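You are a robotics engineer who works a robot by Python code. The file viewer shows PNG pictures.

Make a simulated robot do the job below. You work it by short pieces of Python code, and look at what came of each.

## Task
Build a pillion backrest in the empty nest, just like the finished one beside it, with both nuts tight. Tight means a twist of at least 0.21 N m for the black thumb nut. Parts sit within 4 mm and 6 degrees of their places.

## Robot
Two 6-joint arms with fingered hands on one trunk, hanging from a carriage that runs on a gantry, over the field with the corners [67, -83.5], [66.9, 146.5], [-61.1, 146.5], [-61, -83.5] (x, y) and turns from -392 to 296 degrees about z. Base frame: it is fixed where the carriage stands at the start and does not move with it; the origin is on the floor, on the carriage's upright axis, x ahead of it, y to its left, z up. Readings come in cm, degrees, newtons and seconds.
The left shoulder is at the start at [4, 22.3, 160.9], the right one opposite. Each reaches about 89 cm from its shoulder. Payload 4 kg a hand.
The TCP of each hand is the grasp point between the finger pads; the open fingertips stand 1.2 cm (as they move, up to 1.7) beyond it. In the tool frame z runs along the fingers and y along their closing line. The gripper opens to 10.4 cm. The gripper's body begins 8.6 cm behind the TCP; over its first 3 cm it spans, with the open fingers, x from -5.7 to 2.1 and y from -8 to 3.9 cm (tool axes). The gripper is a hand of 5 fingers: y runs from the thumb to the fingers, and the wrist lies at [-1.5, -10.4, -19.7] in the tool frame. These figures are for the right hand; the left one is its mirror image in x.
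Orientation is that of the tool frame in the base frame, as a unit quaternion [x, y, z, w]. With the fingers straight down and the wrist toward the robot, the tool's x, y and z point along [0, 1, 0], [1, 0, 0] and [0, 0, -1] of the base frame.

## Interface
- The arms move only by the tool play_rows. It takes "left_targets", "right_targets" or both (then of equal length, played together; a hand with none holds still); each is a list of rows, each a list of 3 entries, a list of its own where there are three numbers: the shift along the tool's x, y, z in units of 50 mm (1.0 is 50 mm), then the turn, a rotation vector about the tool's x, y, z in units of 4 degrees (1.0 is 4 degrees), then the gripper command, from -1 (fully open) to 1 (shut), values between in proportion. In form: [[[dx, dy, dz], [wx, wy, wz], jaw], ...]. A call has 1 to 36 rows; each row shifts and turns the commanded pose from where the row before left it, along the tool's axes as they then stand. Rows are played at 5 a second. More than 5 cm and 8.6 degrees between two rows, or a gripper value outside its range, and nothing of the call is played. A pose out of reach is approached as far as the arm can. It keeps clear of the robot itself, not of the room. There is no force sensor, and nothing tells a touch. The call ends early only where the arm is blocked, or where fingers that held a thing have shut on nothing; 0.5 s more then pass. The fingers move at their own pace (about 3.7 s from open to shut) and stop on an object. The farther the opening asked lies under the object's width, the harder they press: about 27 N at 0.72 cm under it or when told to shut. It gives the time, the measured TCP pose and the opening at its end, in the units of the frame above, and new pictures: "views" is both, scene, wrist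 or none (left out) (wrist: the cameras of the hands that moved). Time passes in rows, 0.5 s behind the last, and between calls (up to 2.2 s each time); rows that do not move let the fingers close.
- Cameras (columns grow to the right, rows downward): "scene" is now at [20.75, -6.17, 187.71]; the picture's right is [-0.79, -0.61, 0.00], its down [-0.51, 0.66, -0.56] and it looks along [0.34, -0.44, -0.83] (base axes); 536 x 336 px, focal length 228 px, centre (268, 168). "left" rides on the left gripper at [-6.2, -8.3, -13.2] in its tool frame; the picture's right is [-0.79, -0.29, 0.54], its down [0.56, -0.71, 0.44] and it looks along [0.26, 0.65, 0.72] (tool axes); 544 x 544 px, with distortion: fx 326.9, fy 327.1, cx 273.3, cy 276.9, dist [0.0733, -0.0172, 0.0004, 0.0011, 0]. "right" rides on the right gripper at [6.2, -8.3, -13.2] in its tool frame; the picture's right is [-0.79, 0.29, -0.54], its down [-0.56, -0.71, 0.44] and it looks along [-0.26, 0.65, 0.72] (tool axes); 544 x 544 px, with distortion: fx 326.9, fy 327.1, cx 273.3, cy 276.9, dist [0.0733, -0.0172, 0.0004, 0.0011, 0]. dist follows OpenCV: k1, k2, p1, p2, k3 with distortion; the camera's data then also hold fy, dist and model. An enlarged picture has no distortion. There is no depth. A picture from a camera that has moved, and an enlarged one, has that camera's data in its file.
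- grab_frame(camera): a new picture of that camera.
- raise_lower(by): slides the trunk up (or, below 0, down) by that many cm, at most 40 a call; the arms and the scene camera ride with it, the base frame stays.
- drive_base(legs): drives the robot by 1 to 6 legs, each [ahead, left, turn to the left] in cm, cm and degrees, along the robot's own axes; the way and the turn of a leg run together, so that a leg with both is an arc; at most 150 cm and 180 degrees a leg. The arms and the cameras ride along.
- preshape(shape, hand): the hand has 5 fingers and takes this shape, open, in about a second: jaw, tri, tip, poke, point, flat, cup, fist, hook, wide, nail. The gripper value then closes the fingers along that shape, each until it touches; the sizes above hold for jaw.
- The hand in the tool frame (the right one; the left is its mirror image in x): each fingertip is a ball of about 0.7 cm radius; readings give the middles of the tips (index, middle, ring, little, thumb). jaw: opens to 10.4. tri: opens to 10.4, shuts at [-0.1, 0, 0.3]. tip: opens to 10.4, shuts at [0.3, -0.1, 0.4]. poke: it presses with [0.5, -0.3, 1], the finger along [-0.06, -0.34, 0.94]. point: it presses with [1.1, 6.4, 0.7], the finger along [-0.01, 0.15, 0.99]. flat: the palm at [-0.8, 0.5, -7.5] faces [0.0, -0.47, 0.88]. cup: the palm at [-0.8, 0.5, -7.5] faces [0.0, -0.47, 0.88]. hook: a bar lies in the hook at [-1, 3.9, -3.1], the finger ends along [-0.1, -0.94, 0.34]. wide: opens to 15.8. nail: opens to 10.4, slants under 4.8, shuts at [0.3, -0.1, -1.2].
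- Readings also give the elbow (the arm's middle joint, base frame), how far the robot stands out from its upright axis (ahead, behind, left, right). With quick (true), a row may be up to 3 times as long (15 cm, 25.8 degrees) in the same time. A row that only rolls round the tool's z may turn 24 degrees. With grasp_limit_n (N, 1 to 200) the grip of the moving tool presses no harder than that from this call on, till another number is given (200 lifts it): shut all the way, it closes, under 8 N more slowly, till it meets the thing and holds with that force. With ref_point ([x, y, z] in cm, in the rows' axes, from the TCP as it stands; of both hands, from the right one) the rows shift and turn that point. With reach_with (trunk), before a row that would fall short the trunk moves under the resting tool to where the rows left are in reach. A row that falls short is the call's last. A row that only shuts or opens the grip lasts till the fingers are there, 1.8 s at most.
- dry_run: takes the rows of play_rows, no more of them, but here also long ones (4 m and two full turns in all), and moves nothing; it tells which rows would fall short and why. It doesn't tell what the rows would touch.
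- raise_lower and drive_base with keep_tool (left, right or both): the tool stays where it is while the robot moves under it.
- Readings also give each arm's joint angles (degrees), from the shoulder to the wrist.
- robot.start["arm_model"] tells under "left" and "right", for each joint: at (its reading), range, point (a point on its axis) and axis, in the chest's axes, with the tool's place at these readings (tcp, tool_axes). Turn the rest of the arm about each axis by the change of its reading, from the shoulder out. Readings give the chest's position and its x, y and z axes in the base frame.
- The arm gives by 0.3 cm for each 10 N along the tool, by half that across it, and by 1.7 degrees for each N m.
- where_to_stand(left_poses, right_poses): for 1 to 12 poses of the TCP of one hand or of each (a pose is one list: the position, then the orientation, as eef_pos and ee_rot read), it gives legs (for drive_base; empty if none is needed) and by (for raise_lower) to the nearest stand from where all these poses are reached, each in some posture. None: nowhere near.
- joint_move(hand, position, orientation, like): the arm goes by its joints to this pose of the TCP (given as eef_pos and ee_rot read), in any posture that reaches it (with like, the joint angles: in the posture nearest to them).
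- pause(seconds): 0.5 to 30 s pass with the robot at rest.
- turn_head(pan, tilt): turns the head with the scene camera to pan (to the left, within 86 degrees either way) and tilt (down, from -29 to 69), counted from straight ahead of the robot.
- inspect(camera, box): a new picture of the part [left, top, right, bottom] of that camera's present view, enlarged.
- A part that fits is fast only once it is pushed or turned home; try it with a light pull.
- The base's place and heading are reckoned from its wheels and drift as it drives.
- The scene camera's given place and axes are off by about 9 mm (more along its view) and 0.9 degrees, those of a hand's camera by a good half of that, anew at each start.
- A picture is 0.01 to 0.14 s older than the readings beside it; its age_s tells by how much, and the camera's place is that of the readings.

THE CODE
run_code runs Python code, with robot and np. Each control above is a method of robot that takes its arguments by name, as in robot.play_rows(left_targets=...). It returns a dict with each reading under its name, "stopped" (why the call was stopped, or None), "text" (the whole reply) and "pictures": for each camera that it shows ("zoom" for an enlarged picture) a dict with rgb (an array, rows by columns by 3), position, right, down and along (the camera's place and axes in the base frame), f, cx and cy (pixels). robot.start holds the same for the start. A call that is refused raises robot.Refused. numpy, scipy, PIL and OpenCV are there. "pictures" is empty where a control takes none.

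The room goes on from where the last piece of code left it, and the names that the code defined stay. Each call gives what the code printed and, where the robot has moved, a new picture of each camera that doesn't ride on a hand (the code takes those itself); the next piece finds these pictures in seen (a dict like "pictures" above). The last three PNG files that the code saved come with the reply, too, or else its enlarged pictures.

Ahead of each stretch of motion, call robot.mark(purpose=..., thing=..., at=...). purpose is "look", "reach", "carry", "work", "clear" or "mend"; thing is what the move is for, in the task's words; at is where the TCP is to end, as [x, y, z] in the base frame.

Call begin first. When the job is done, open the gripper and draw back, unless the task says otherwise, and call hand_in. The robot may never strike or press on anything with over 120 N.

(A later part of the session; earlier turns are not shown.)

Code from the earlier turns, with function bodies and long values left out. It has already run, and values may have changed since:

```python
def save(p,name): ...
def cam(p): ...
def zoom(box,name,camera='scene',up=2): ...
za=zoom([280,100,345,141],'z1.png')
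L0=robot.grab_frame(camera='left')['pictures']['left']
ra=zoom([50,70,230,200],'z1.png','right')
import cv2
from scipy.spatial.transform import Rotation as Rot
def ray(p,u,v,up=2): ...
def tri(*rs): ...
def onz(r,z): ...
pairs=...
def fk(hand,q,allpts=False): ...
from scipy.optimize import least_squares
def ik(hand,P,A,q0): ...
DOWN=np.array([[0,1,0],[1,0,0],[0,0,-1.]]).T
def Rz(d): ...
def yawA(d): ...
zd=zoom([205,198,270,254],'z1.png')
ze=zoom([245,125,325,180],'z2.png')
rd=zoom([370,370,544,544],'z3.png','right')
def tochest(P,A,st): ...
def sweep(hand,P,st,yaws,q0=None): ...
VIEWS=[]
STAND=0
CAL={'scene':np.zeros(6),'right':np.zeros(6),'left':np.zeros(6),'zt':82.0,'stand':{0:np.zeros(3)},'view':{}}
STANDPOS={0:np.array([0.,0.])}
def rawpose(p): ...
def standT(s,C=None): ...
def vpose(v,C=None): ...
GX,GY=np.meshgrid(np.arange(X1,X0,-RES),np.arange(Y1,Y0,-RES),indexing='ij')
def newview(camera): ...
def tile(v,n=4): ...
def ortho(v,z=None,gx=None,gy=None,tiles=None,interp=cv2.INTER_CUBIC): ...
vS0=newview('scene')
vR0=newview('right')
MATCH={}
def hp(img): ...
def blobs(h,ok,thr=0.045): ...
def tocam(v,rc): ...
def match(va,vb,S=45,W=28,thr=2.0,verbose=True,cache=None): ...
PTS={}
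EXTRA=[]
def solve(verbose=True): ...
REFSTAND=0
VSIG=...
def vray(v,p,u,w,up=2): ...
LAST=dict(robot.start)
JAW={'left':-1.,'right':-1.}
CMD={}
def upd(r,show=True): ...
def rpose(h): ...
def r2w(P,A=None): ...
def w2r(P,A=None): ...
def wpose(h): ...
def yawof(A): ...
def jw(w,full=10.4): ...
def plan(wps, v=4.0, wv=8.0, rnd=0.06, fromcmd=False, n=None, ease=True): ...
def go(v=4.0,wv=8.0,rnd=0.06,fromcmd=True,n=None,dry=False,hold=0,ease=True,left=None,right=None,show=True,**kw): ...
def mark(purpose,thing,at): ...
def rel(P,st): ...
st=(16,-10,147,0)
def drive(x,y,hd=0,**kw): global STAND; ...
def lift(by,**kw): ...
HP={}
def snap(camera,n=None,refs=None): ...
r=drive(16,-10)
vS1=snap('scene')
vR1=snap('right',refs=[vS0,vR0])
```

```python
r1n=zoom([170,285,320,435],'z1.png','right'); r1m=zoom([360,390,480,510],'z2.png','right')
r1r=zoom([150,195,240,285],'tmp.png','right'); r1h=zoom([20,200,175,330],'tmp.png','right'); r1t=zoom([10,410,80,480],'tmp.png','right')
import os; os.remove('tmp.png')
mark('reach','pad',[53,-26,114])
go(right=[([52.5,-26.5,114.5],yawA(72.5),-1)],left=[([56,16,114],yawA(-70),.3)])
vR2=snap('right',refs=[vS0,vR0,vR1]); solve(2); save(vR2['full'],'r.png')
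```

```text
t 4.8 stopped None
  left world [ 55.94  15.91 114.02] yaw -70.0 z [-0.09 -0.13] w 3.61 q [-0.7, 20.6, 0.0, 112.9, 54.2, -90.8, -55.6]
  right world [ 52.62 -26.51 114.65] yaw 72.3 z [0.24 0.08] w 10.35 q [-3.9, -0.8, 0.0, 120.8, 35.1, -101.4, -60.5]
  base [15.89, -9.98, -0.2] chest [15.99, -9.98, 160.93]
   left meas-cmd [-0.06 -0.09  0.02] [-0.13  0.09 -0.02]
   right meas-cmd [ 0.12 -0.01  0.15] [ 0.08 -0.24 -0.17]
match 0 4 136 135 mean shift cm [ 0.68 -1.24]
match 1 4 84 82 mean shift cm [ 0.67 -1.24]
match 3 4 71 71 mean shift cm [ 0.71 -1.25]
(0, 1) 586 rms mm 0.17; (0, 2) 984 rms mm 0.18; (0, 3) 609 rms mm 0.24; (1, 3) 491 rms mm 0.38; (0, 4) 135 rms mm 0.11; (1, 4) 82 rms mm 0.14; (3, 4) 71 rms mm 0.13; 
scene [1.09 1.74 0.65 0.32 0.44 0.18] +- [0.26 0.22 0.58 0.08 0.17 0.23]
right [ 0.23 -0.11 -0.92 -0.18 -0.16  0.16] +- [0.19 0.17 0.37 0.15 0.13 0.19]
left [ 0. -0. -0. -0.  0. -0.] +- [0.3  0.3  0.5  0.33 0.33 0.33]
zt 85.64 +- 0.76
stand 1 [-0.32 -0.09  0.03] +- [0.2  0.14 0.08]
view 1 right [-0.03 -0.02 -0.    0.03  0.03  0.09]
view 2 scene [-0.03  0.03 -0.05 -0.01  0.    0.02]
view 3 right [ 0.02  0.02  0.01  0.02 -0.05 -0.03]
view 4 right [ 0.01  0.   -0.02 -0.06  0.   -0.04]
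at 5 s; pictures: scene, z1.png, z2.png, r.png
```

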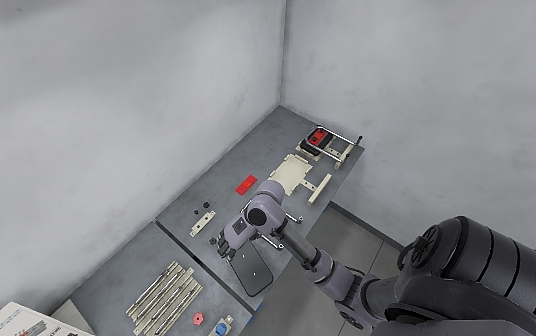

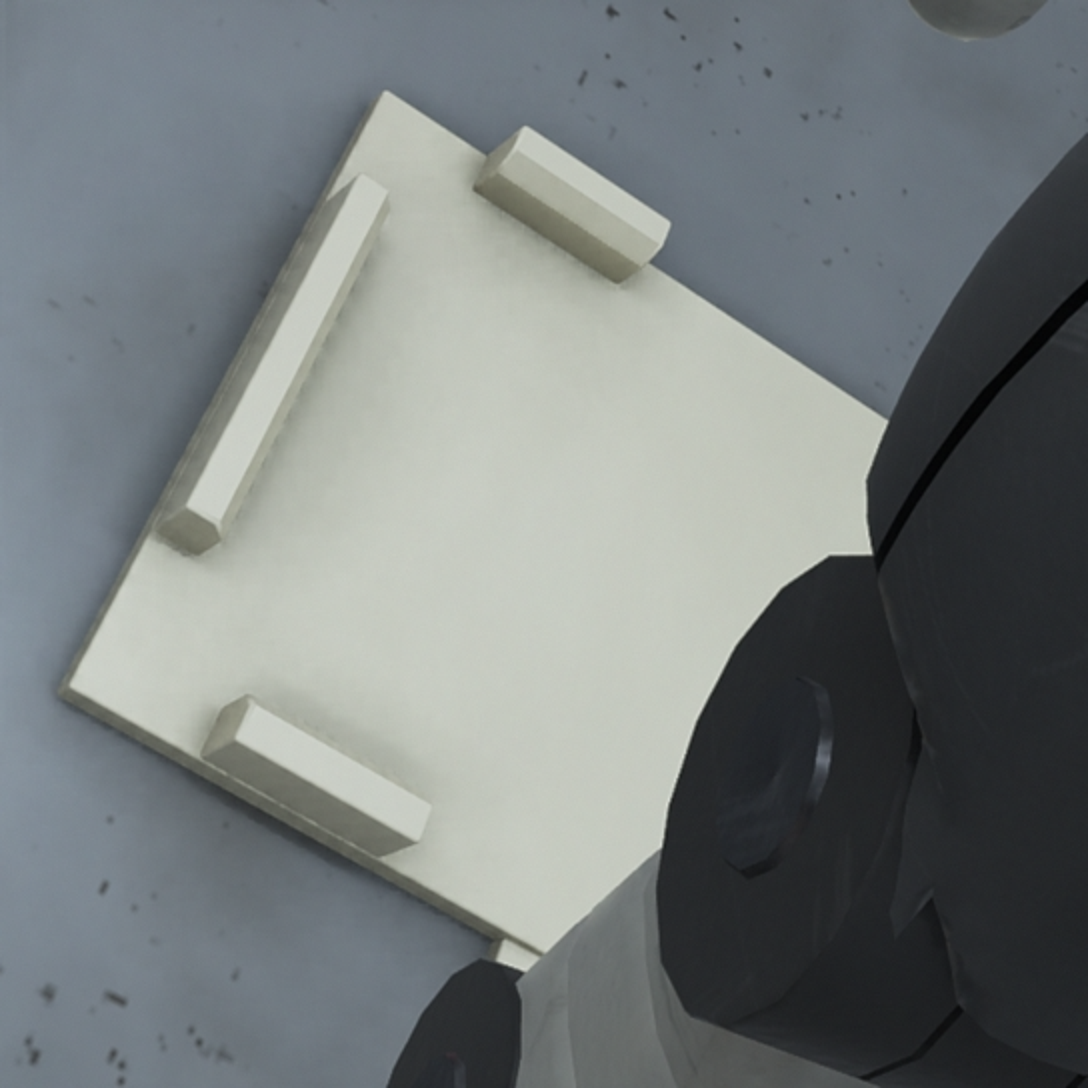

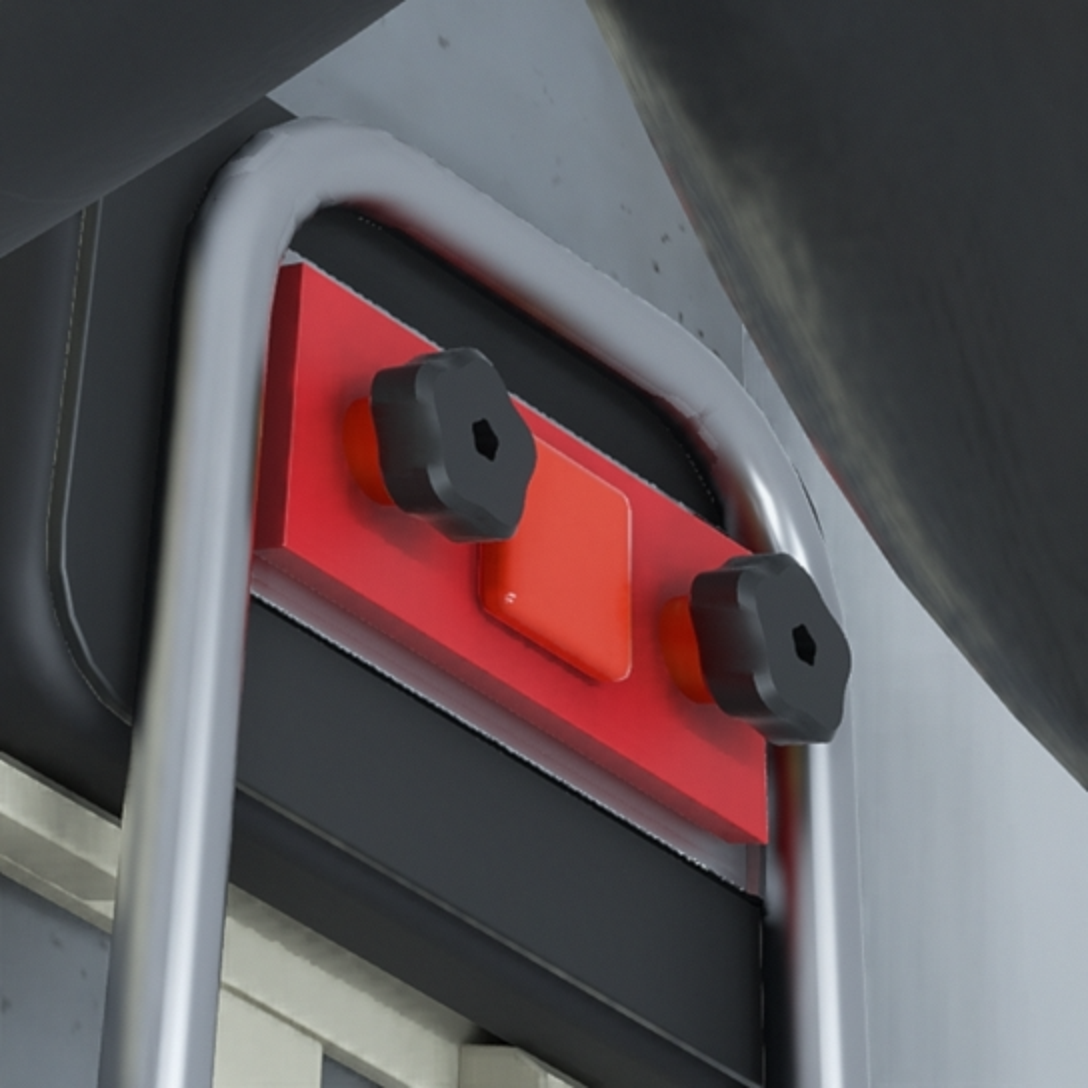

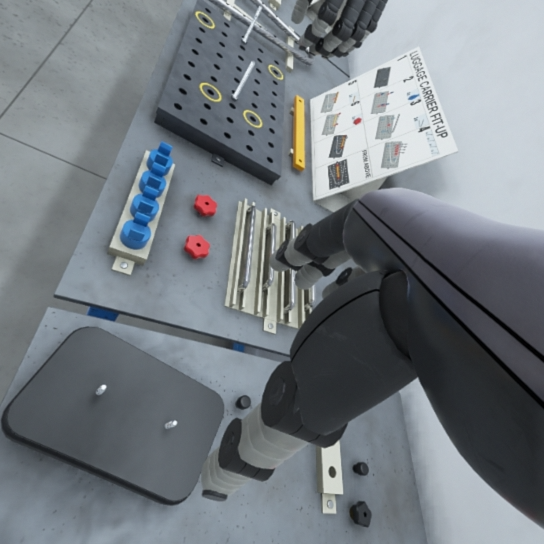

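```python
for c in['scene','right','left']: CAL['K'+c]=np.zeros(5)
def fixd(v,d,C=None):
    C=C or CAL; k=C['K'+v['cam']]/100; d=np.atleast_2d(d); d=d/d[:,2:]
    r2=d[:,0]**2+d[:,1]**2; s=1+k[0]+k[2]*r2
    return np.c_[d[:,0]*s+k[3],d[:,1]*(s+k[1])+k[4],d[:,2]]
KSIG=np.array([.7,.1,.3,.4,.4])
def solve(verbose=True):
    sts=[s for s in STANDPOS if s!=REFSTAND]
    vids=sorted({i for k in MATCH for i in k}|{o[0] for l in PTS.values() for o in l})
    def unpack(x):
        C={'scene':x[0:6],'right':x[6:12],'left':x[12:18],'zt':x[18],'Kscene':x[19:24],'Kright':x[24:29],'Kleft':x[29:34],'stand':{REFSTAND:np.zeros(3)},'view':{}}
        k=34
        for s in sts: C['stand'][s]=x[k:k+3];k+=3
        for i in vids: C['view'][i]=x[k:k+6];k+=6
        return C
    M={k:tuple(a[::max(1,len(a)//120)] for a in m) for k,m in MATCH.items()}
    def f(x,rep=False):
        C=unpack(x); po={i:vpose(VIEWS[i],C) for i in vids}
        r=[C['scene']/[.7,.7,1.,.55,.55,.55],C['right']/[.3,.3,.5,.33,.33,.33],C['left']/[.3,.3,.5,.33,.33,.33]]+[C['K'+c]/KSIG for c in['scene','right','left']]
        for s in sts: r.append(C['stand'][s]/[1,1,1.])
        for i in vids: r.append(C['view'][i]/(VSIG[VIEWS[i]['cam']]))
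        for (i,j),(da,db) in M.items():
            X=[]
            for k,d in((i,da),(j,db)):
                P,Rm=po[k]; D=fixd(VIEWS[k],d,C)@Rm.T; X.append(P[:2]+D[:,:2]*((C['zt']-P[2])/D[:,2:]))
            e=(X[0]-X[1]); 
            if rep: print((i,j),len(e),'rms mm %.2f'%(10*np.sqrt((e**2).mean())),end='; ')
            e=e.ravel()/0.025; r.append(e/(1+e**2/4)**.25*min(1,np.sqrt(60/len(da))))
        for n,l in PTS.items():
            rs=[]
            for i,d in l:
                d=fixd(VIEWS[i],d,C)[0]; rs.append((po[i][0],po[i][1]@d/np.linalg.norm(d)))
            if len(rs)<2: continue
            X,_=tri(*rs)
            for o,d in rs: r.append(np.cross(X-o,d)/0.04)
        for g in EXTRA: r.append(np.atleast_1d(g(C,po)))
        return np.concatenate(r)
    x0=np.r_[CAL['scene'],CAL['right'],CAL['left'],CAL['zt'],CAL['Kscene'],CAL['Kright'],CAL['Kleft']]
    for s in sts: x0=np.r_[x0,CAL['stand'].get(s,np.zeros(3))]
    for i in vids: x0=np.r_[x0,CAL['view'].get(i,np.zeros(6))]
    r=least_squares(f,x0,max_nfev=8)
    CAL.update(unpack(r.x)); sd=np.sqrt(np.diag(np.linalg.inv(r.jac.T@r.jac))); S=unpack(sd)
    if verbose:
        f(r.x,verbose>1); print('cost',round(r.cost,1))
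        for k in['scene','right','left','zt']+(['Kscene','Kright','Kleft'] if verbose>1 else []): print(k,np.round(CAL[k],2),'+-',np.round(S[k],2))
        for s in sts[-2:]: print('stand',s,CAL['stand'][s],'+-',S['stand'][s])
        for i in vids[-3:]: print('view',i,VIEWS[i]['cam'],CAL['view'][i])
def cray(p,u,w,up=2):
    o,d=ray(p,u,w,up); Rp=np.array([p['right'],p['down'],p['along']],float).T
    dc=np.linalg.solve(Rp,d); return dc/dc[2]
def vray(v,p,u,w,up=2):
    P,Rm=vpose(v); D=Rm@fixd(v,cray(p,u,w,up))[0]; return P,D/np.linalg.norm(D)
def unfix(v,x,y):
    k=CAL['K'+v['cam']]/100; x=x-k[3];y=y-k[4]; s=1+k[0]+k[2]*np.minimum(x*x+y*y,3); return x/s,y/(s+k[1])
def proj(v,p,X,up=2):
    P,Rm=vpose(v); D=(np.atleast_2d(X)-P)@Rm; x,y=unfix(v,D[:,0]/D[:,2],D[:,1]/D[:,2])
    if p.get('dist') is not None:
        k=p['dist']; r2=x*x+y*y; s=1+k[0]*r2+k[1]*r2*r2; x,y=x*s,y*s
    return np.c_[x*p['f']+p['cx'],y*p['f']+p['cy']]*up
def ortho(v,z=None,gx=None,gy=None,tiles=None,interp=cv2.INTER_CUBIC):
    z=CAL['zt'] if z is None else z
    gx=GX if gx is None else gx; gy=GY if gy is None else gy
    P,Rm=vpose(v)
    D=(np.stack([gx-P[0],gy-P[1],np.full_like(gx,z-P[2])],-1)@Rm).astype(np.float32)
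    ok0=D[...,2]>1; x,y=unfix(v,D[...,0]/D[...,2],D[...,1]/D[...,2]); x=x.astype(np.float32);y=y.astype(np.float32)
    out=np.zeros(gx.shape+(3,),np.uint8)
    for t in (tiles if tiles is not None else v['tiles']):
        H,W=t['rgb'].shape[:2]
        u=(x*t['f']+t['cx']-.5).astype(np.float32); w=(y*t['f']+t['cy']-.5).astype(np.float32)
        m=ok0&(u>1)&(u<W-2)&(w>1)&(w<H-2)
        if m.any(): out[m]=cv2.remap(np.asarray(t['rgb'],np.uint8),u,w,interp)[m]
    return out
vS2=snap('scene',refs=[vS0,vR1,vR0])
vL2=snap('left',n=4,refs=[vS0,vR0]); solve(2); save(vL2['full'],'l.png')
```

```text
match 0 5 1278 947 mean shift cm [-0.01  0.05]
match 3 5 344 342 mean shift cm [0.01 0.05]
match 1 5 323 314 mean shift cm [-0.01  0.07]
match 0 6 765 616 mean shift cm [-0.49  0.95]
match 1 6 347 222 mean shift cm [-0.4   0.57]
(0, 1) 147 rms mm 0.14; (0, 2) 123 rms mm 0.18; (0, 3) 122 rms mm 0.22; (1, 3) 123 rms mm 0.49; (0, 4) 135 rms mm 0.11; (1, 4) 82 rms mm 0.13; (3, 4) 71 rms mm 0.11; (0, 5) 136 rms mm 0.40; (3, 5) 171 rms mm 0.15; (1, 5) 157 rms mm 0.15; (0, 6) 124 rms mm 0.34; (1, 6) 222 rms mm 0.16; cost 444.0
scene [0.87 1.76 0.6  0.35 0.57 0.1 ] +- [0.14 0.24 0.56 0.17 0.13 0.16]
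right [ 0.17 -0.03 -0.68 -0.23 -0.21  0.11] +- [0.16 0.14 0.24 0.15 0.16 0.14]
left [ 0.32 -0.33  0.52 -0.21 -0.09  0.25] +- [0.21 0.28 0.3  0.17 0.17 0.15]
zt 85.22 +- 0.32
Kscene [ 0.02  0.06 -0.06 -0.11  0.11] +- [0.41 0.09 0.14 0.1  0.28]
Kright [ 0.08  0.02  0.03 -0.01 -0.03] +- [0.31 0.09 0.04 0.24 0.19]
Kleft [-0.36 -0.02  0.03  0.1   0.31] +- [0.33 0.1  0.11 0.26 0.23]
stand 1 [-0.28 -0.11  0.04] +- [0.1  0.08 0.07]
view 4 right [ 0.    0.01  0.01 -0.04 -0.03  0.  ]
view 5 scene [ 0.02  0.   -0.03 -0.01 -0.01  0.01]
view 6 left [ 0.01 -0.01  0.    0.   -0.02  0.01]
at 5 s; pictures: l.png
```

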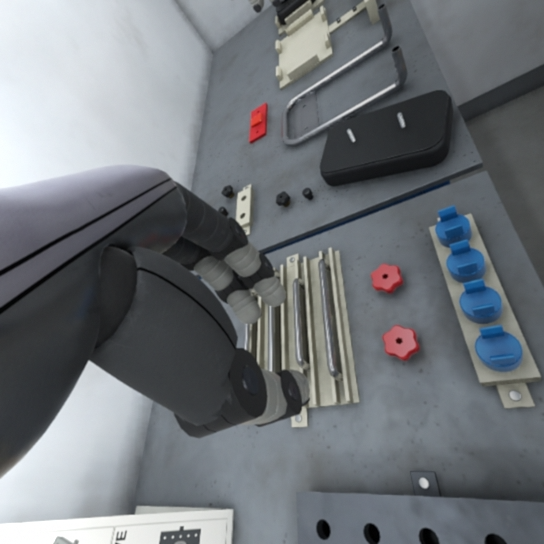

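```python
KSIG=np.array([.05,.03,.03,.05,.05])
def prune():
    for (i,j),(da,db) in list(MATCH.items()):
        X=[]
        for k,d in((i,da),(j,db)):
            P,Rm=vpose(VIEWS[k]); D=fixd(VIEWS[k],d)@Rm.T; X.append(P[:2]+D[:,:2]*((CAL['zt']-P[2])/D[:,2:]))
        m=np.linalg.norm(X[0]-X[1],axis=1)<0.05
        if m.mean()<0.5: print('bad pair',i,j,m.mean()); continue
        MATCH[(i,j)]=(da[m],db[m])
prune(); solve(2)
r2p=zoom([0,300,230,530],'z1.png','right'); l2p=zoom([310,65,460,215],'z2.png','left'); s2n=zoom([265,145,345,215],'z3.png')
```

```text
(0, 1) 144 rms mm 0.10; (0, 2) 133 rms mm 0.12; (0, 3) 143 rms mm 0.11; (1, 3) 129 rms mm 0.09; (0, 4) 134 rms mm 0.11; (1, 4) 81 rms mm 0.11; (3, 4) 71 rms mm 0.09; (0, 5) 134 rms mm 0.14; (3, 5) 168 rms mm 0.12; (1, 5) 154 rms mm 0.11; (0, 6) 152 rms mm 0.12; (1, 6) 210 rms mm 0.10; cost 138.3
scene [0.74 1.69 0.3  0.28 0.55 0.08] +- [0.13 0.18 0.35 0.08 0.12 0.16]
right [ 0.26 -0.09 -0.77 -0.2  -0.23  0.1 ] +- [0.15 0.13 0.19 0.11 0.1  0.14]
left [ 0.16 -0.08  0.48 -0.33  0.03  0.17] +- [0.21 0.28 0.26 0.13 0.12 0.15]
zt 85.15 +- 0.31
Kscene [ 0.    0.   -0.01 -0.02  0.  ] +- [0.05 0.03 0.03 0.04 0.05]
Kright [ 0.01  0.01  0.   -0.02 -0.01] +- [0.04 0.03 0.02 0.04 0.04]
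Kleft [-0.01 -0.   -0.    0.    0.  ] +- [0.05 0.03 0.03 0.05 0.05]
stand 1 [-0.18 -0.05 -0.03] +- [0.09 0.07 0.07]
view 4 right [-0.01  0.01  0.01 -0.   -0.02 -0.01]
view 5 scene [-0.02  0.01 -0.01 -0.   -0.   -0.01]
view 6 left [ 0.   -0.    0.   -0.03  0.    0.02]
at 5 s; pictures: z1.png, z2.png, z3.png
```

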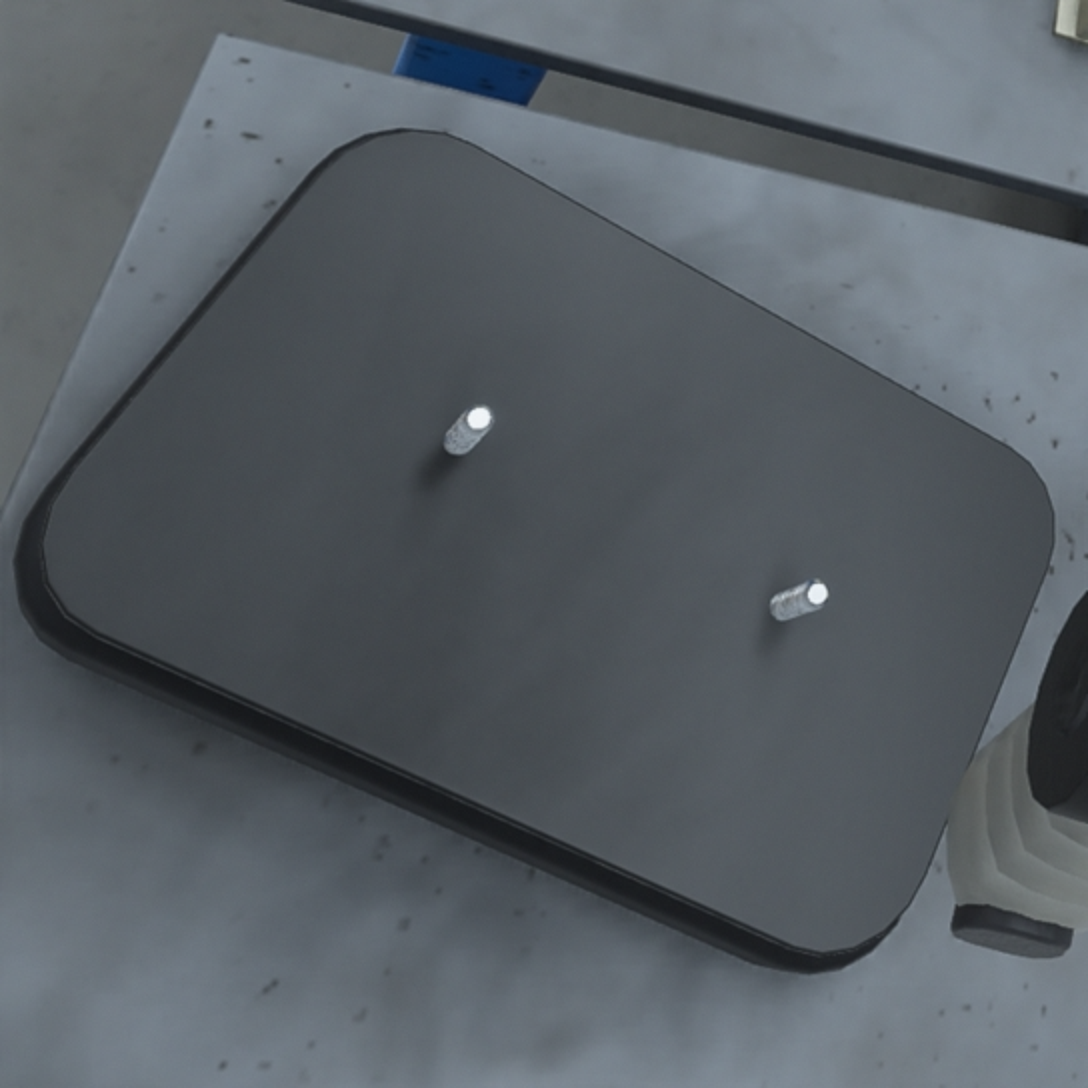

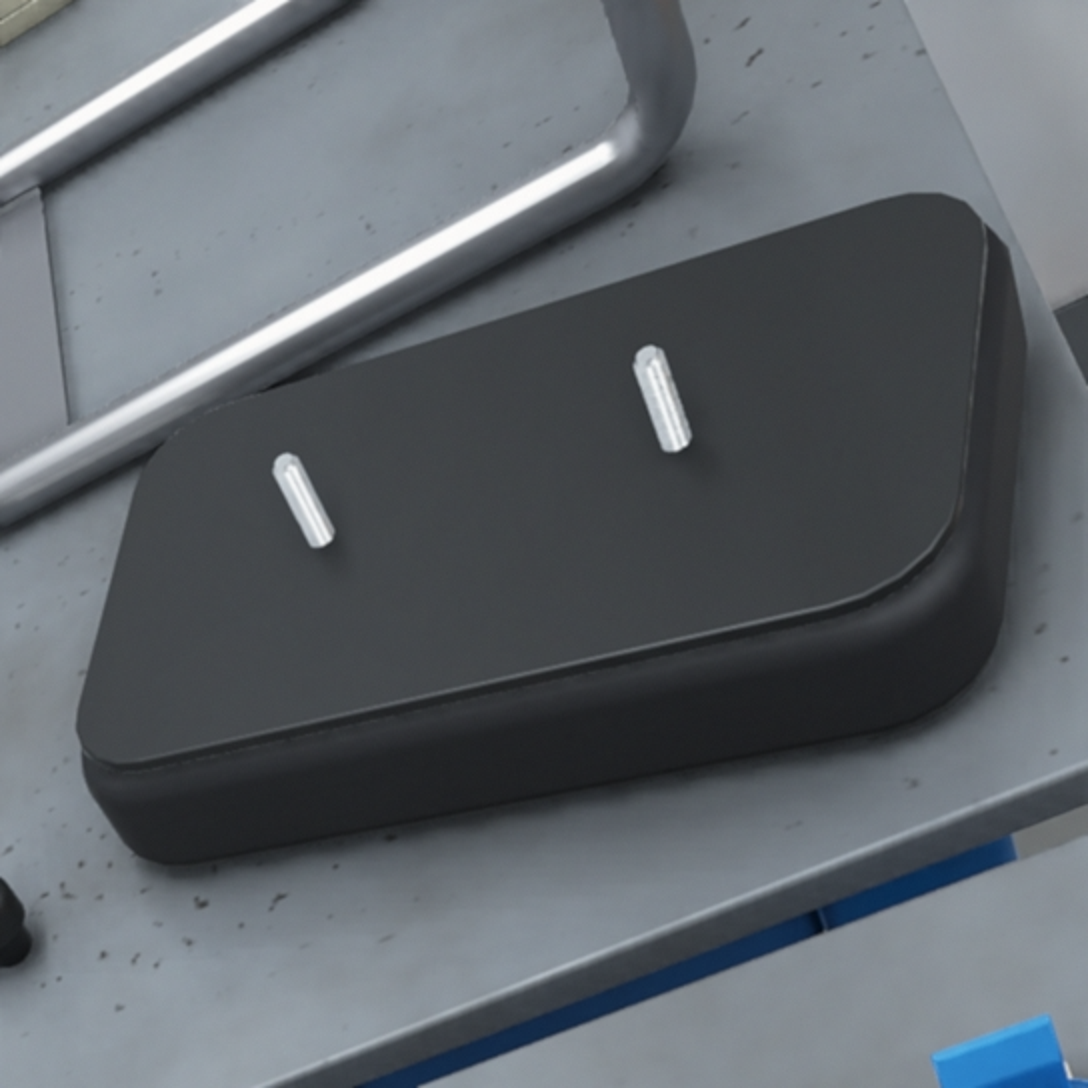

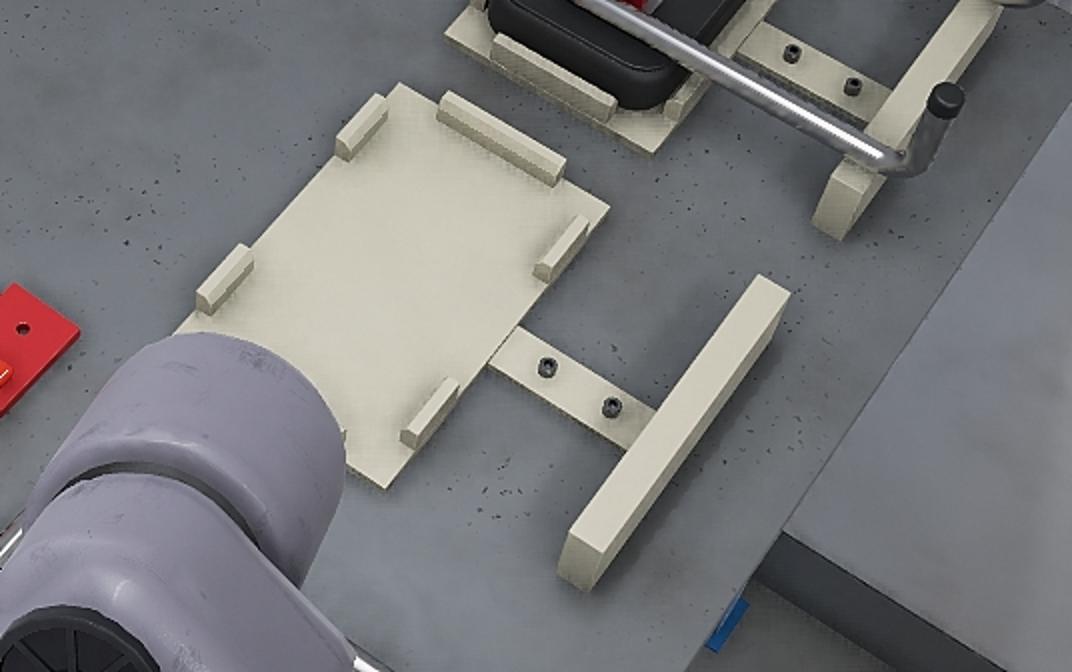

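```python
def T(*obs):
    X,e=tri(*[vray(*o) for o in obs]); return X,round(e,2)
def Z(v,p,u,w,z): return onz(vray(v,p,u,w),z)
OBS={
'stud1':[(vR2,r2p,817,593),(vL2,l2p,287,460),(vR0,ra,66,713),(vS0,zd,455,203)],
'stud2':[(vR2,r2p,478,417),(vL2,l2p,649,353),(vS0,zd,567,376)],
'stud1b':[(vR2,r2p,784,605),(vL2,l2p,320,537),(vR0,ra,58,789)],
'stud2b':[(vR2,r2p,459,440),(vL2,l2p,676,440)],
'nFL':[(vR1,r1n,386,91),(vS0,ze,162,351)],
'nNL':[(vR1,r1n,69,685),(vS0,ze,414,508),(vS2,s2n,385,486)],
'blkFL_in_l':[(vR1,r1n,473,188),(vS0,ze,215,322)],
'blkFL_top_l':[(vR1,r1n,526,126),(vS0,ze,197,289)],
'blkNL_top_o':[(vR1,r1n,236,741),(vS0,ze,449,445)],
'barL':[(vS2,s2n,603,552),(vS0,ze,658,560)],
'mnutL':[(vR1,r1m,485,439),(vS0,za,331,255)],
'mnutR':[(vR1,r1m,805,644),(vS0,za,449,135)],
'mredNL':[(vR1,r1m,284,546),(vS0,za,347,361)],
'mredNR':[(vR1,r1m,766,843),(vS0,za,521,178)],
'mplugL':[(vR0,rd,655,729),(vS0,za,803,473)],
'mbarL':[(vR0,rd,285,622),(vS0,ze,981,177),(vS2,s2n,861,195)],
}
for k,(a,b) in pairs.items():
    if k not in OBS and k!='nestc': OBS[k]=[(vS0,)+a,(vR0,)+b]
G={}
def regeo(show=True):
    for k,o in OBS.items():
        X,e=T(*o); G[k]=X
        if show: print(k,X,'h %.2f'%(X[2]-CAL['zt']),e)
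regeo()
c=(G['stud1']+G['stud2'])/2; ax=G['stud1']-G['stud2']; ang=np.degrees(np.arctan2(ax[1],ax[0])); print(c,np.linalg.norm(ax),ang)
zp=(G['stud1b'][2]+G['stud2b'][2])/2
for uv in [(560,197),(960,417),(280,213),(90,455),(150,642),(740,921),(1030,620),(970,770)]:
    print(uv,Rz(-ang)@(Z(vR2,r2p,*uv,zp)-c))
for uv in [(150,690),(700,938),(270,212),(90,441)]:
    print('side',uv,[ (Rz(-ang)@(Z(vR2,r2p,*uv,CAL['zt']+h)-c))[:2] for h in (0.6,1.5)])
for uv in [(300,843),(800,743)]:
    print('sideL',uv,[ (Rz(-ang)@(Z(vL2,l2p,*uv,CAL['zt']+h)-c))[:2] for h in (0.,0.3)])
zn=(G['nFL'][2]+G['nNL'][2])/2
for k,o in {'FR':(vS2,s2n,400,83),'NR':(vS2,s2n,610,207),'Rblk_in_n':(vS2,s2n,553,187),'Rblk_in_f':(vS2,s2n,437,119),'FRblk_in':(vS2,s2n,348,162),'NRblk_in':(vS2,s2n,532,274),'NLblk_in':(vS2,s2n,400,440),'FLblk_in':(vS2,s2n,211,315),'FLblk_in_r':(vR1,r1n,621,282),'Lblk_in_n':(vR1,r1n,195,555),'Lblk_out_n':(vR1,r1n,158,536),'NLblk_out':(vR1,r1n,201,756)}.items(): print(k,Z(*o,zn))
```

```text
stud1 [ 55.57 -27.39  91.51] h 6.36 0.06
stud2 [ 48.02 -24.96  91.52] h 6.37 0.04
stud1b [ 55.62 -27.39  89.18] h 4.03 0.02
stud2b [ 48.04 -24.97  89.18] h 4.03 0.01
nFL [ 71.68 -63.34  85.88] h 0.73 0.0
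nNL [ 57.46 -63.25  86.03] h 0.88 0.08
blkFL_in_l [ 70.67 -65.96  86.13] h 0.97 0.01
blkFL_top_l [ 71.71 -66.03  87.66] h 2.51 0.01
blkNL_top_o [ 57.55 -66.02  87.49] h 2.34 0.06
barL [ 46.2  -64.65  90.53] h 5.37 0.03
mnutL [ 64.48 -97.26  93.16] h 8.01 0.01
mnutR [  64.43 -105.17   93.21] h 8.05 0.01
mredNL [ 61.98 -94.92  91.27] h 6.12 0.03
mredNR [  62.21 -107.43   90.74] h 5.59 0.04
mplugL [ 44.52 -93.36  97.99] h 12.84 0.03
mbarL [ 46.13 -91.45  90.06] h 4.91 0.07
holder_boltA [ 81.11 -21.65  85.77] h 0.62 0.0
holder_boltB [ 81.06 -33.96  85.79] h 0.64 0.02
holder_holeA [ 81.08 -25.35  86.58] h 1.43 0.02
holder_holeB [ 81.07 -30.28  86.58] h 1.43 0.03
holder_c1 [ 79.88 -34.9   85.47] h 0.32 0.01
nut1 [ 71.2  -24.62  87.34] h 2.19 0.01
nut2 [ 85.81 -34.87  87.38] h 2.23 0.02
plug1 [ 65.79 -23.27  87.38] h 2.23 0.01
plug2 [ 86.68 -29.46  87.26] h 2.11 0.03
hoopholeL [ 65.59 -43.11  85.57] h 0.42 0.0
hoopholeR [ 65.57 -51.03  85.57] h 0.42 0.02
tubeL [ 45.87 -39.55  92.02] h 6.87 0.01
tubeR [ 45.79 -54.46  92.07] h 6.92 0.01
redL [ 78.38 -51.35  86.  ] h 0.85 0.01
redR [ 78.26 -59.28  85.95] h 0.80 0.02
platecL [ 62.64 -40.61  85.61] h 0.45 0.04
platecR [ 62.6  -53.67  85.55] h 0.40 0.02
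[ 51.8  -26.17  91.52] 7.932206545566217 -17.861085158398772
(560, 197) [-5.15  5.5  -2.34]
(960, 417) [ 5.88  5.63 -2.34]
(280, 213) [-9.67  2.3  -2.34]
(90, 455) [-9.49 -3.14 -2.34]
(150, 642) [-6.55 -5.41 -2.34]
(740, 921) [ 6.15 -5.58 -2.34]
(1030, 620) [ 9.64  2.19 -2.34]
(970, 770) [ 9.63 -1.26 -2.34]
side (150, 690) [array([-6.11, -5.85]), array([-6.09, -5.91])]
side (700, 938) [array([ 6.47, -5.89]), array([ 6.22, -5.95])]
side (270, 212) [array([-10.24,   3.17]), array([-10.13,   2.92])]
side (90, 441) [array([-10.04,  -2.44]), array([-9.94, -2.57])]
sideL (300, 843) [array([5.16, 5.37]), array([4.99, 5.65])]
sideL (800, 743) [array([-6.02,  5.27]), array([-6.11,  5.54])]
FR [ 71.54 -85.41  85.96]
NR [ 57.37 -85.33  85.96]
Rblk_in_n [ 60.61 -84.55  85.96]
Rblk_in_f [ 68.4  -84.55  85.96]
FRblk_in [ 70.71 -78.96  85.96]
NRblk_in [ 58.45 -78.91  85.96]
NLblk_in [ 58.43 -66.02  85.96]
FLblk_in [ 70.78 -66.14  85.96]
FLblk_in_r [ 70.81 -69.96  85.96]
Lblk_in_n [ 60.65 -64.2   85.96]
Lblk_out_n [ 60.61 -63.41  85.96]
NLblk_out [ 57.49 -65.97  85.96]
at 5 s; pictures: none, as the robot has not moved
```

```python
mark('reach','pad',[52,-26.3,102])
r=upd(robot.preshape(shape='wide',hand='right'),False); print(r['right_fingertips'],r['right_width']); JAW['right']=-1
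lift(-13)
vR3=snap('right',n=4,refs=[vS0,vR0,vR2]); vS3=snap('scene',refs=[vS0,vS2]); vL3=snap('left',n=4,refs=[vS0,vL2]); solve(0); prune(); solve(2); save(vR3['full'],'r.png')
regeo(False); print(G['stud1'],G['stud2'],np.linalg.norm(G['stud1']-G['stud2']))
```

```text
[[1.4, 8.54, -1.61], [-0.97, 8.38, -1.32], [-3.39, 8.46, -1.8], [-5.88, 7.39, -3.51], [-0.01, -8.49, -1.42]] 15.42
t 7.8 stopped None
  left world [ 56.29  15.86 101.03] yaw -70.0 z [-0.21 -0.15] w 3.61 q [-0.6, 20.5, 0.0, 112.7, 54.2, -90.9, -55.5]
  right world [ 53.   -26.55 101.66] yaw 72.2 z [ 0.23 -0.04] w 15.72 q [-3.9, -0.8, 0.0, 120.9, 35.0, -101.5, -60.4]
  base [15.89, -9.98, -0.2] chest [16.06, -9.83, 147.84]
match 0 7 70 59 mean shift cm [-0.19  0.04]
match 1 7 49 43 mean shift cm [-0.2   0.04]
match 4 7 49 45 mean shift cm [-0.19  0.04]
match 0 8 1236 972 mean shift cm [ 0.05 -0.05]
match 5 8 1673 962 mean shift cm [ 0.05 -0.04]
match 0 9 668 535 mean shift cm [-0.03 -0.41]
match 6 9 367 287 mean shift cm [-0.06 -0.32]
bad pair 6 9 0.4878048780487805
(0, 1) 144 rms mm 0.11; (0, 2) 132 rms mm 0.13; (0, 3) 143 rms mm 0.10; (1, 3) 129 rms mm 0.09; (0, 4) 133 rms mm 0.11; (1, 4) 80 rms mm 0.11; (3, 4) 71 rms mm 0.09; (0, 5) 133 rms mm 0.14; (3, 5) 168 rms mm 0.12; (1, 5) 154 rms mm 0.11; (0, 6) 150 rms mm 0.14; (1, 6) 209 rms mm 0.10; (0, 7) 58 rms mm 0.13; (1, 7) 41 rms mm 0.10; (4, 7) 43 rms mm 0.17; (0, 8) 127 rms mm 0.13; (5, 8) 128 rms mm 0.14; (0, 9) 133 rms mm 0.21; (6, 9) 144 rms mm 0.58; cost 400.3
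scene [0.79 1.68 0.31 0.31 0.51 0.11] +- [0.09 0.16 0.26 0.07 0.11 0.15]
right [ 0.27 -0.06 -0.72 -0.21 -0.25  0.14] +- [0.14 0.13 0.19 0.11 0.09 0.13]
left [ 0.14 -0.08  0.46 -0.29  0.06  0.19] +- [0.2  0.18 0.24 0.12 0.1  0.14]
zt 85.12 +- 0.26
Kscene [ 0.01 -0.01 -0.   -0.01  0.03] +- [0.05 0.03 0.03 0.04 0.04]
Kright [ 0.01  0.01 -0.01 -0.   -0.01] +- [0.04 0.03 0.02 0.04 0.04]
Kleft [-0.04 -0.01 -0.03 -0.03 -0.02] +- [0.05 0.03 0.03 0.05 0.05]
stand 1 [-0.18 -0.05 -0.04] +- [0.07 0.07 0.07]
view 7 right [ 0.   -0.    0.04 -0.   -0.08  0.07]
view 8 scene [-0.02 -0.04 -0.07 -0.    0.   -0.01]
view 9 left [ 0.   -0.01 -0.02  0.05  0.02  0.03]
[ 55.61 -27.44  91.49] [ 48.06 -25.    91.5 ] 7.93685471931811
at 8 s; pictures: scene, r.png
```

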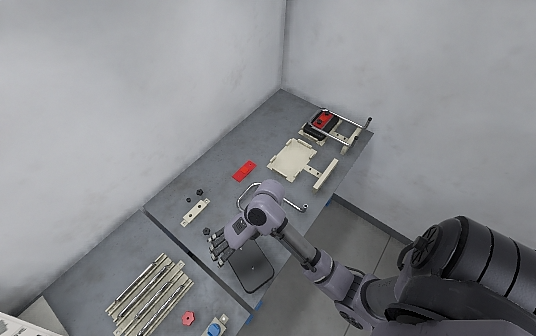

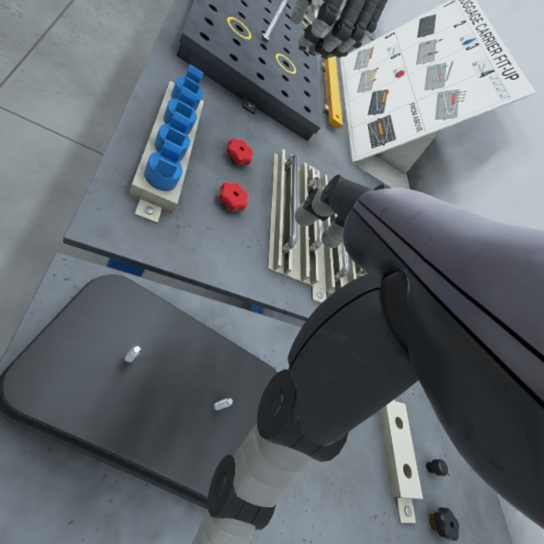

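```python
MATCH.pop((6,9)); solve(0); regeo(False)
c=(G['stud1']+G['stud2'])/2; ax=G['stud1']-G['stud2']; ang=np.degrees(np.arctan2(ax[1],ax[0]))
A=yawA(ang+90); Pg=np.r_[c[:2],CAL['zt']+1.6]+A[:,0]*0.3
print(Pg,ang+90)
mark('reach','pad',Pg)
go(right=[(Pg+[0,0,7],A,-1),(Pg,A,-1)],v=2.5)
lz=robot.grab_frame(camera='left')['pictures']['left']; save(lz,'l.png')
save(robot.grab_frame(camera='right')['pictures']['right'],'r.png')
```

```text
[ 51.59 -26.08  86.67] 72.15259766658123
t 10.2 stopped None
  left world [ 56.32  15.86 101.02] yaw -70.0 z [-0.21 -0.15] w 3.61 q [-0.6, 20.6, 0.0, 112.7, 54.2, -90.9, -55.5]
  right world [ 51.28 -25.99  86.64] yaw 72.2 z [-0.1   0.13] w 15.72 q [-6.8, -1.3, 0.0, 96.3, 34.6, -79.2, -76.0]
  base [15.89, -9.98, -0.2] chest [16.06, -9.82, 147.84]
   right meas-cmd [-0.3   0.09 -0.03] [0.13 0.1  0.09]
at 10 s; pictures: scene, l.png, r.png
```

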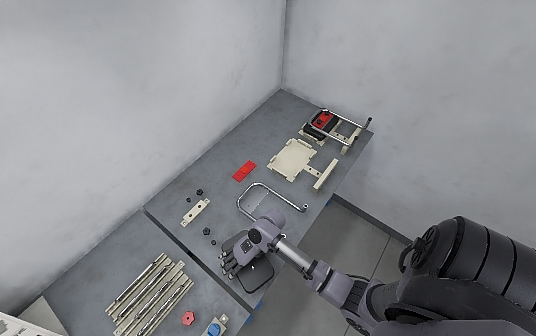

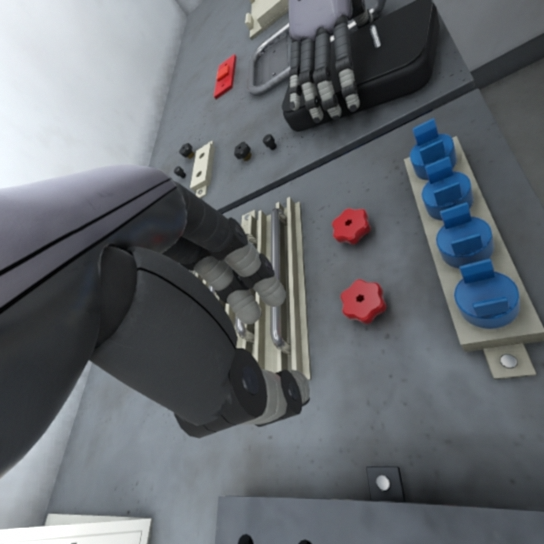

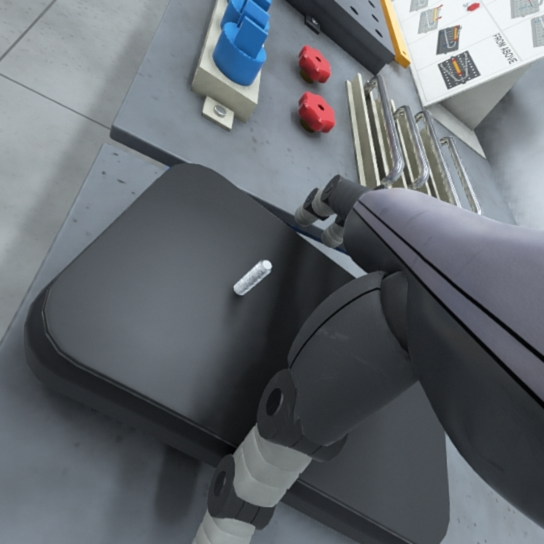

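```python
np.set_printoptions(precision=3)
print(vR1['P']-vR0['P'],vS1['P']-vS0['P'],vS2['P']-vS1['P'])
print(vR3['P']-vR2['P'],vS3['P']-vS2['P'],vL3['P']-vL2['P'])
for a,b in[(vR0,vR1),(vS0,vS1),(vS1,vS2),(vR2,vR3),(vS2,vS3),(vL2,vL3)]: print(np.degrees(Rot.from_matrix(b['R']@a['R'].T).as_rotvec()))
print(DOWN.T@vR0['R'],DOWN.T@vL0['R'])
MR={'right':DOWN.T@vR0['R'],'left':DOWN.T@vL0['R']} 
```

```text
[16.08 -9.68  0.05] [15.93 -9.82  0.  ] [ 0.04 -0.03  0.  ]
[  0.02  -0.08 -12.83] [  0.01   0.   -13.02] [  0.05   0.08 -12.96]
[ 0.063 -0.037  0.028]
[-0.005 -0.003  0.111]
[ 0.004  0.007 -0.   ]
[-0.027 -0.137 -0.012]
[ 0.002 -0.005  0.001]
[0.066 0.02  0.172]
Traceback (most recent call last):
  File "code21", line 6, in <module>
    print(DOWN.T@vR0['R'],DOWN.T@vL0['R'])
                                 ^^^
NameError: name 'vL0' is not defined
at 10 s; pictures: none, as the robot has not moved
```

```python
np.set_printoptions(precision=2)
VSIG={'scene':np.array([.02,.02,.02,.015,.015,.015]),'right':np.array([.08,.08,.08,.09,.09,.09]),'left':np.array([.08,.08,.08,.09,.09,.09])}
MR={'right':DOWN.T@vR0['R'],'left':DOWN.T@rawpose(L0)[1]}; MP={'right':np.array([6.2,-8.3,-13.2]),'left':np.array([-6.2,-8.3,-13.2])}
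SC_R=vS0['R'].copy(); SC_P=vS0['P']-np.array([0,0,160.9])
def chest():
    P,Rm=rawpose(robot.grab_frame(camera='scene')['pictures']['scene']); Rb=Rm@SC_R.T; return P-Rb@SC_P,Rb
def est(h,show=False):
    r=robot.grab_frame(camera=h); Pc,Rc=rawpose(r['pictures'][h]); A2=Rc@MR[h].T; P1,A1=rpose(h); P2=Pc-A2@MP[h]
    Pb,Rb=chest(); p,a=fk(h,LAST[h+'_joint angles']); P3,A3=Rb@p+Pb,Rb@a
    if show:
        for P,A in((P1,A1),(P2,A2),(P3,A3))+((CMD[h],) if h in CMD else ()): print('   ',P,'%.2f'%yawof(A),A[:2,2]*57.3)
    return (P1+P2+P3)/3,Rot.from_matrix([A1,A2,A3]).mean().as_matrix()
CMD['right']=est('right',True); CMD['left']=est('left',True)
def grip(h,j,n=1,**kw):
    hs=[h] if isinstance(h,str) else h
    r=robot.play_rows(**{x+'_targets':[[[0,0,0],[0,0,0],float(j)]]*n for x in hs},**kw)
    upd(r,False)
    for x in hs: JAW[x]=j; print('t',r['time_s'],r['stopped'],x,'w',r[x+'_width'],r[x+'_fingertips'])
    return r
grip('right',1.0)
est('right',True)
lz=zoom([260,0,450,150],'z1.png','left'); save(robot.grab_frame(camera='right')['pictures']['right'],'r.png')
```

```text
[ 51.44 -25.91  86.64] 72.28 [-0.1   0.13]
    [ 51.49 -25.93  86.63] 72.22 [-0.12  0.27]
    [ 51.45 -25.95  86.7 ] 72.36 [-0.12  0.17]
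    [ 51.74 -26.    86.67] 72.19 [0. 0.]
    [ 56.45  15.94 101.02] -69.96 [-0.21 -0.15]
    [ 56.44  16.07 101.08] -69.95 [-0.1  -0.15]
    [ 56.37  16.09 101.04] -70.01 [-0.13 -0.09]
t 12.3 None right w 12.4 [[1.22, 6.56, -0.18], [-1.07, 6.33, 0.06], [-3.23, 6.28, -0.36], [-5.7, 6.07, -2.29], [0.02, -7.16, -0.41]]
    [ 51.6  -25.85  86.79] 72.28 [0.11 0.68]
    [ 51.61 -25.72  86.75] 72.07 [0.08 0.86]
    [ 51.54 -25.78  86.87] 72.22 [0.11 0.7 ]
    [ 51.46 -25.93  86.66] 72.29 [-0.11  0.19]
at 12 s; pictures: scene, z1.png, r.png
```

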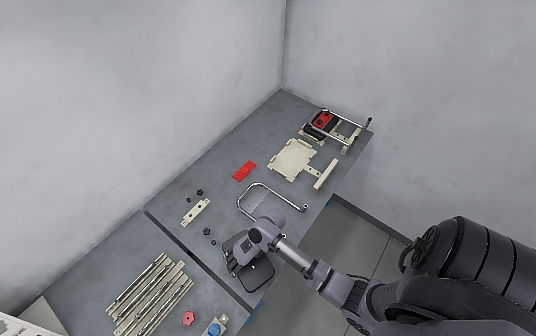

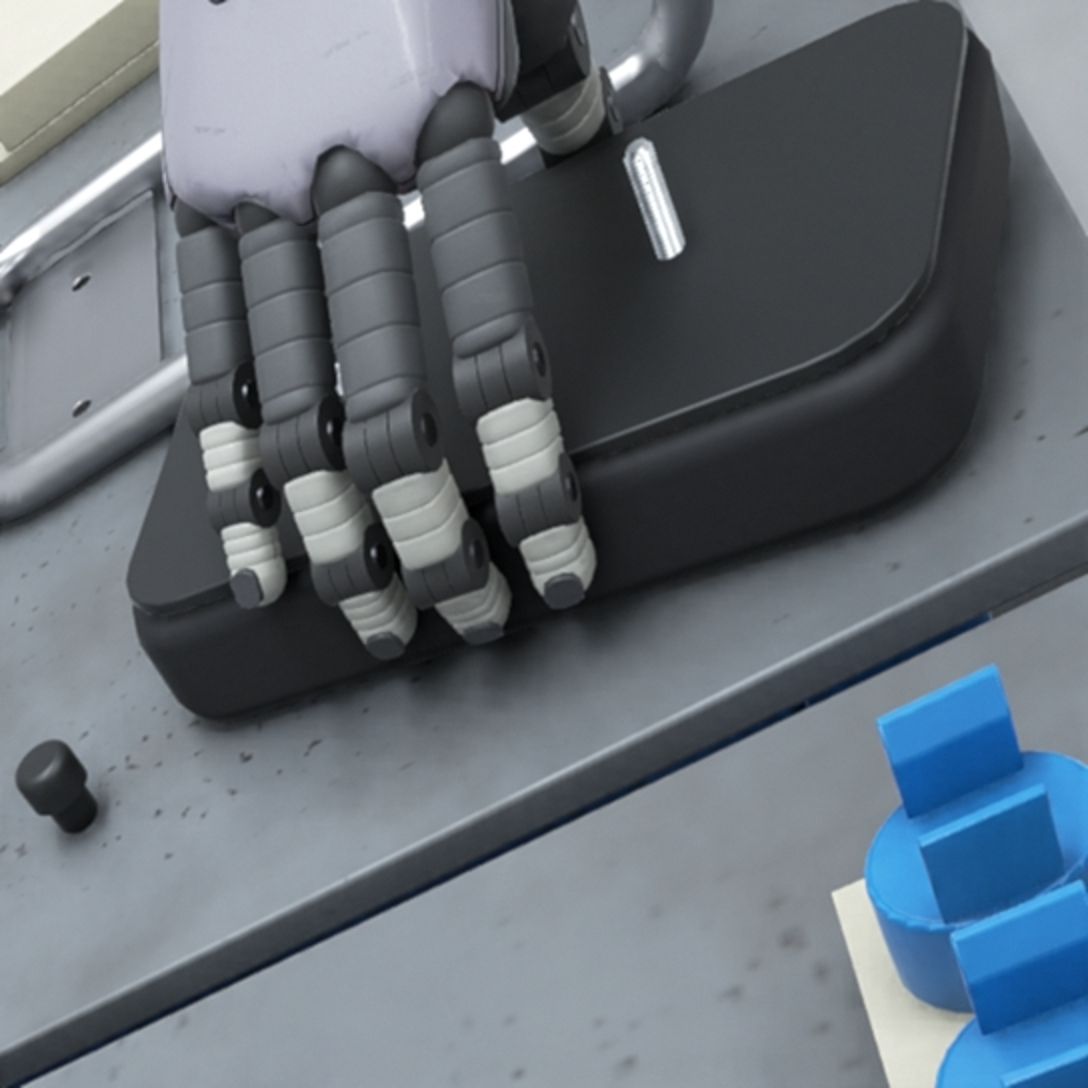

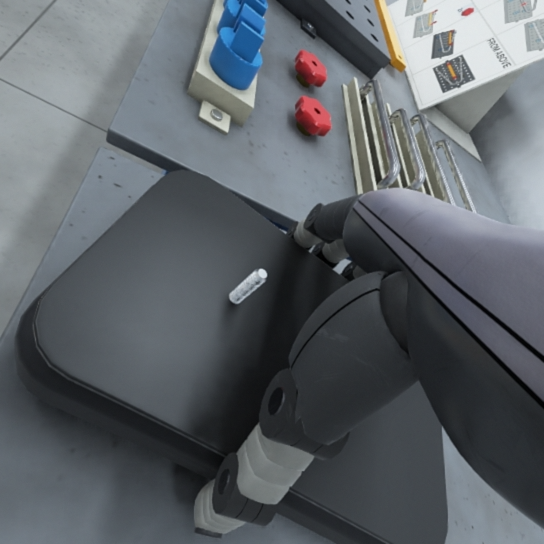

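```python
def carry_cmd(c0):
    c1=chest()
    for h in list(CMD):
        P,A=CMD[h]; D=c1[1]@c0[1].T; CMD[h]=(D@(P-c0[0])+c1[0],D@A)
def drive(x,y,hd=0,**kw):
    global STAND
    c0=chest(); t=w2r([x,y,0]); d=c0[1].T@(t-c0[0]); old=standT(STAND)
    r=robot.drive_base(legs=[[float(d[0]),float(d[1]),float(hd)]],**kw)
    STAND=max(STANDPOS)+1; STANDPOS[STAND]=np.array(r['chest position'][:2],float)
    c3=np.r_[STANDPOS[STAND],0]; CAL['stand'][STAND]=np.r_[(old[0]@c3+old[1]-c3)[:2],np.degrees(np.arctan2(old[0][1,0],old[0][0,0]))]
    carry_cmd(c0); return upd(r)
def lift(by,**kw):
    c0=chest(); r=robot.raise_lower(by=by,**kw); carry_cmd(c0); return upd(r)
def cmdw(h): return r2w(*CMD[h])
mark('carry','pad',[64.5,-74.4,98])
P,A=cmdw('right')
go(right=[(P+[0,0,3],A,1),(P+[0,0,11.5],A,1)],v=[1.5,3])
lz=zoom([200,0,450,200],'z1.png','left'); save(robot.grab_frame(camera='right')['pictures']['right'],'r.png')
```

```text
t 13.7 stopped stopped in row 6 (right hand): the held thing left the tool; the commanded pose is now the measured one
  left world [ 56.33  15.87 101.02] yaw -70.0 z [-0.21 -0.15] w 3.61 q [-0.6, 20.6, 0.0, 112.7, 54.3, -90.9, -55.5]
  right world [ 51.41 -26.06  94.38] yaw 72.2 z [-0.1   0.13] w 8.22 q [-8.1, -1.8, 0.0, 111.5, 33.3, -90.7, -68.3]
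  base [15.89, -9.98, -0.2] chest [16.06, -9.83, 147.84]
   right meas-cmd [ 0.11 -0.05 -3.78] [-0.06 -0.02 -0.01]
time_s: 13.7
left_eef_pos: [56.46, 15.95, 101.02]
left_ee_rot: [0.985, 0.174, -0.002, 0.001]
left_width: 3.61
left_shape: jaw
left_fingertips: [[-0.81, 2.52, 0.34], [0.99, 2.49, 0.34], [2.76, 2.49, 0.03], [4.83, 2.63, -1.17], [0.0, -2.63, 0.27]]
left_joint angles: [-0.6, 20.6, 0.0, 112.7, 54.3, -90.9, -55.5]
left_elbow: [22.51, 24.48, 115.41]
right_eef_pos: [51.57, -25.98, 94.38]
right_ee_rot: [0.154, 0.988, 0.001, -0.001]
right_width: 8.22
right_shape: wide
right_fingertips: [[1.02, 4.63, 0.59], [-0.99, 3.92, 0.32], [-3.02, 5.1, 0.12], [-5.38, 5.41, -1.65], [-0.08, -4.43, 0.48]]
right_joint angles: [-8.1, -1.8, 0.0, 111.5, 33.3, -90.7, -68.3]
right_elbow: [17.98, -31.18, 113.37]
right joints allow a turn about the tool's z of: [30.0, -40.0]
trunk travel left (down, up): [-65.1, 14.9]
robot x, y, heading: [15.89, -9.98, -0.2]
stands out: [47.6, 9.4, 41.5, 31.4]
chest position: [16.06, -9.83, 147.84]
chest axes: [[1.0, 0.0019, 0.0], [-0.0019, 1.0, 0.0], [0.0, 0.0, 1.0]]
head pan, tilt: [-52.5, 56.2]
stopped in row 6 (right hand): the held thing left the tool; the commanded pose is now the measured one
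at 15 s; pictures: scene, z1.png, r.png
```

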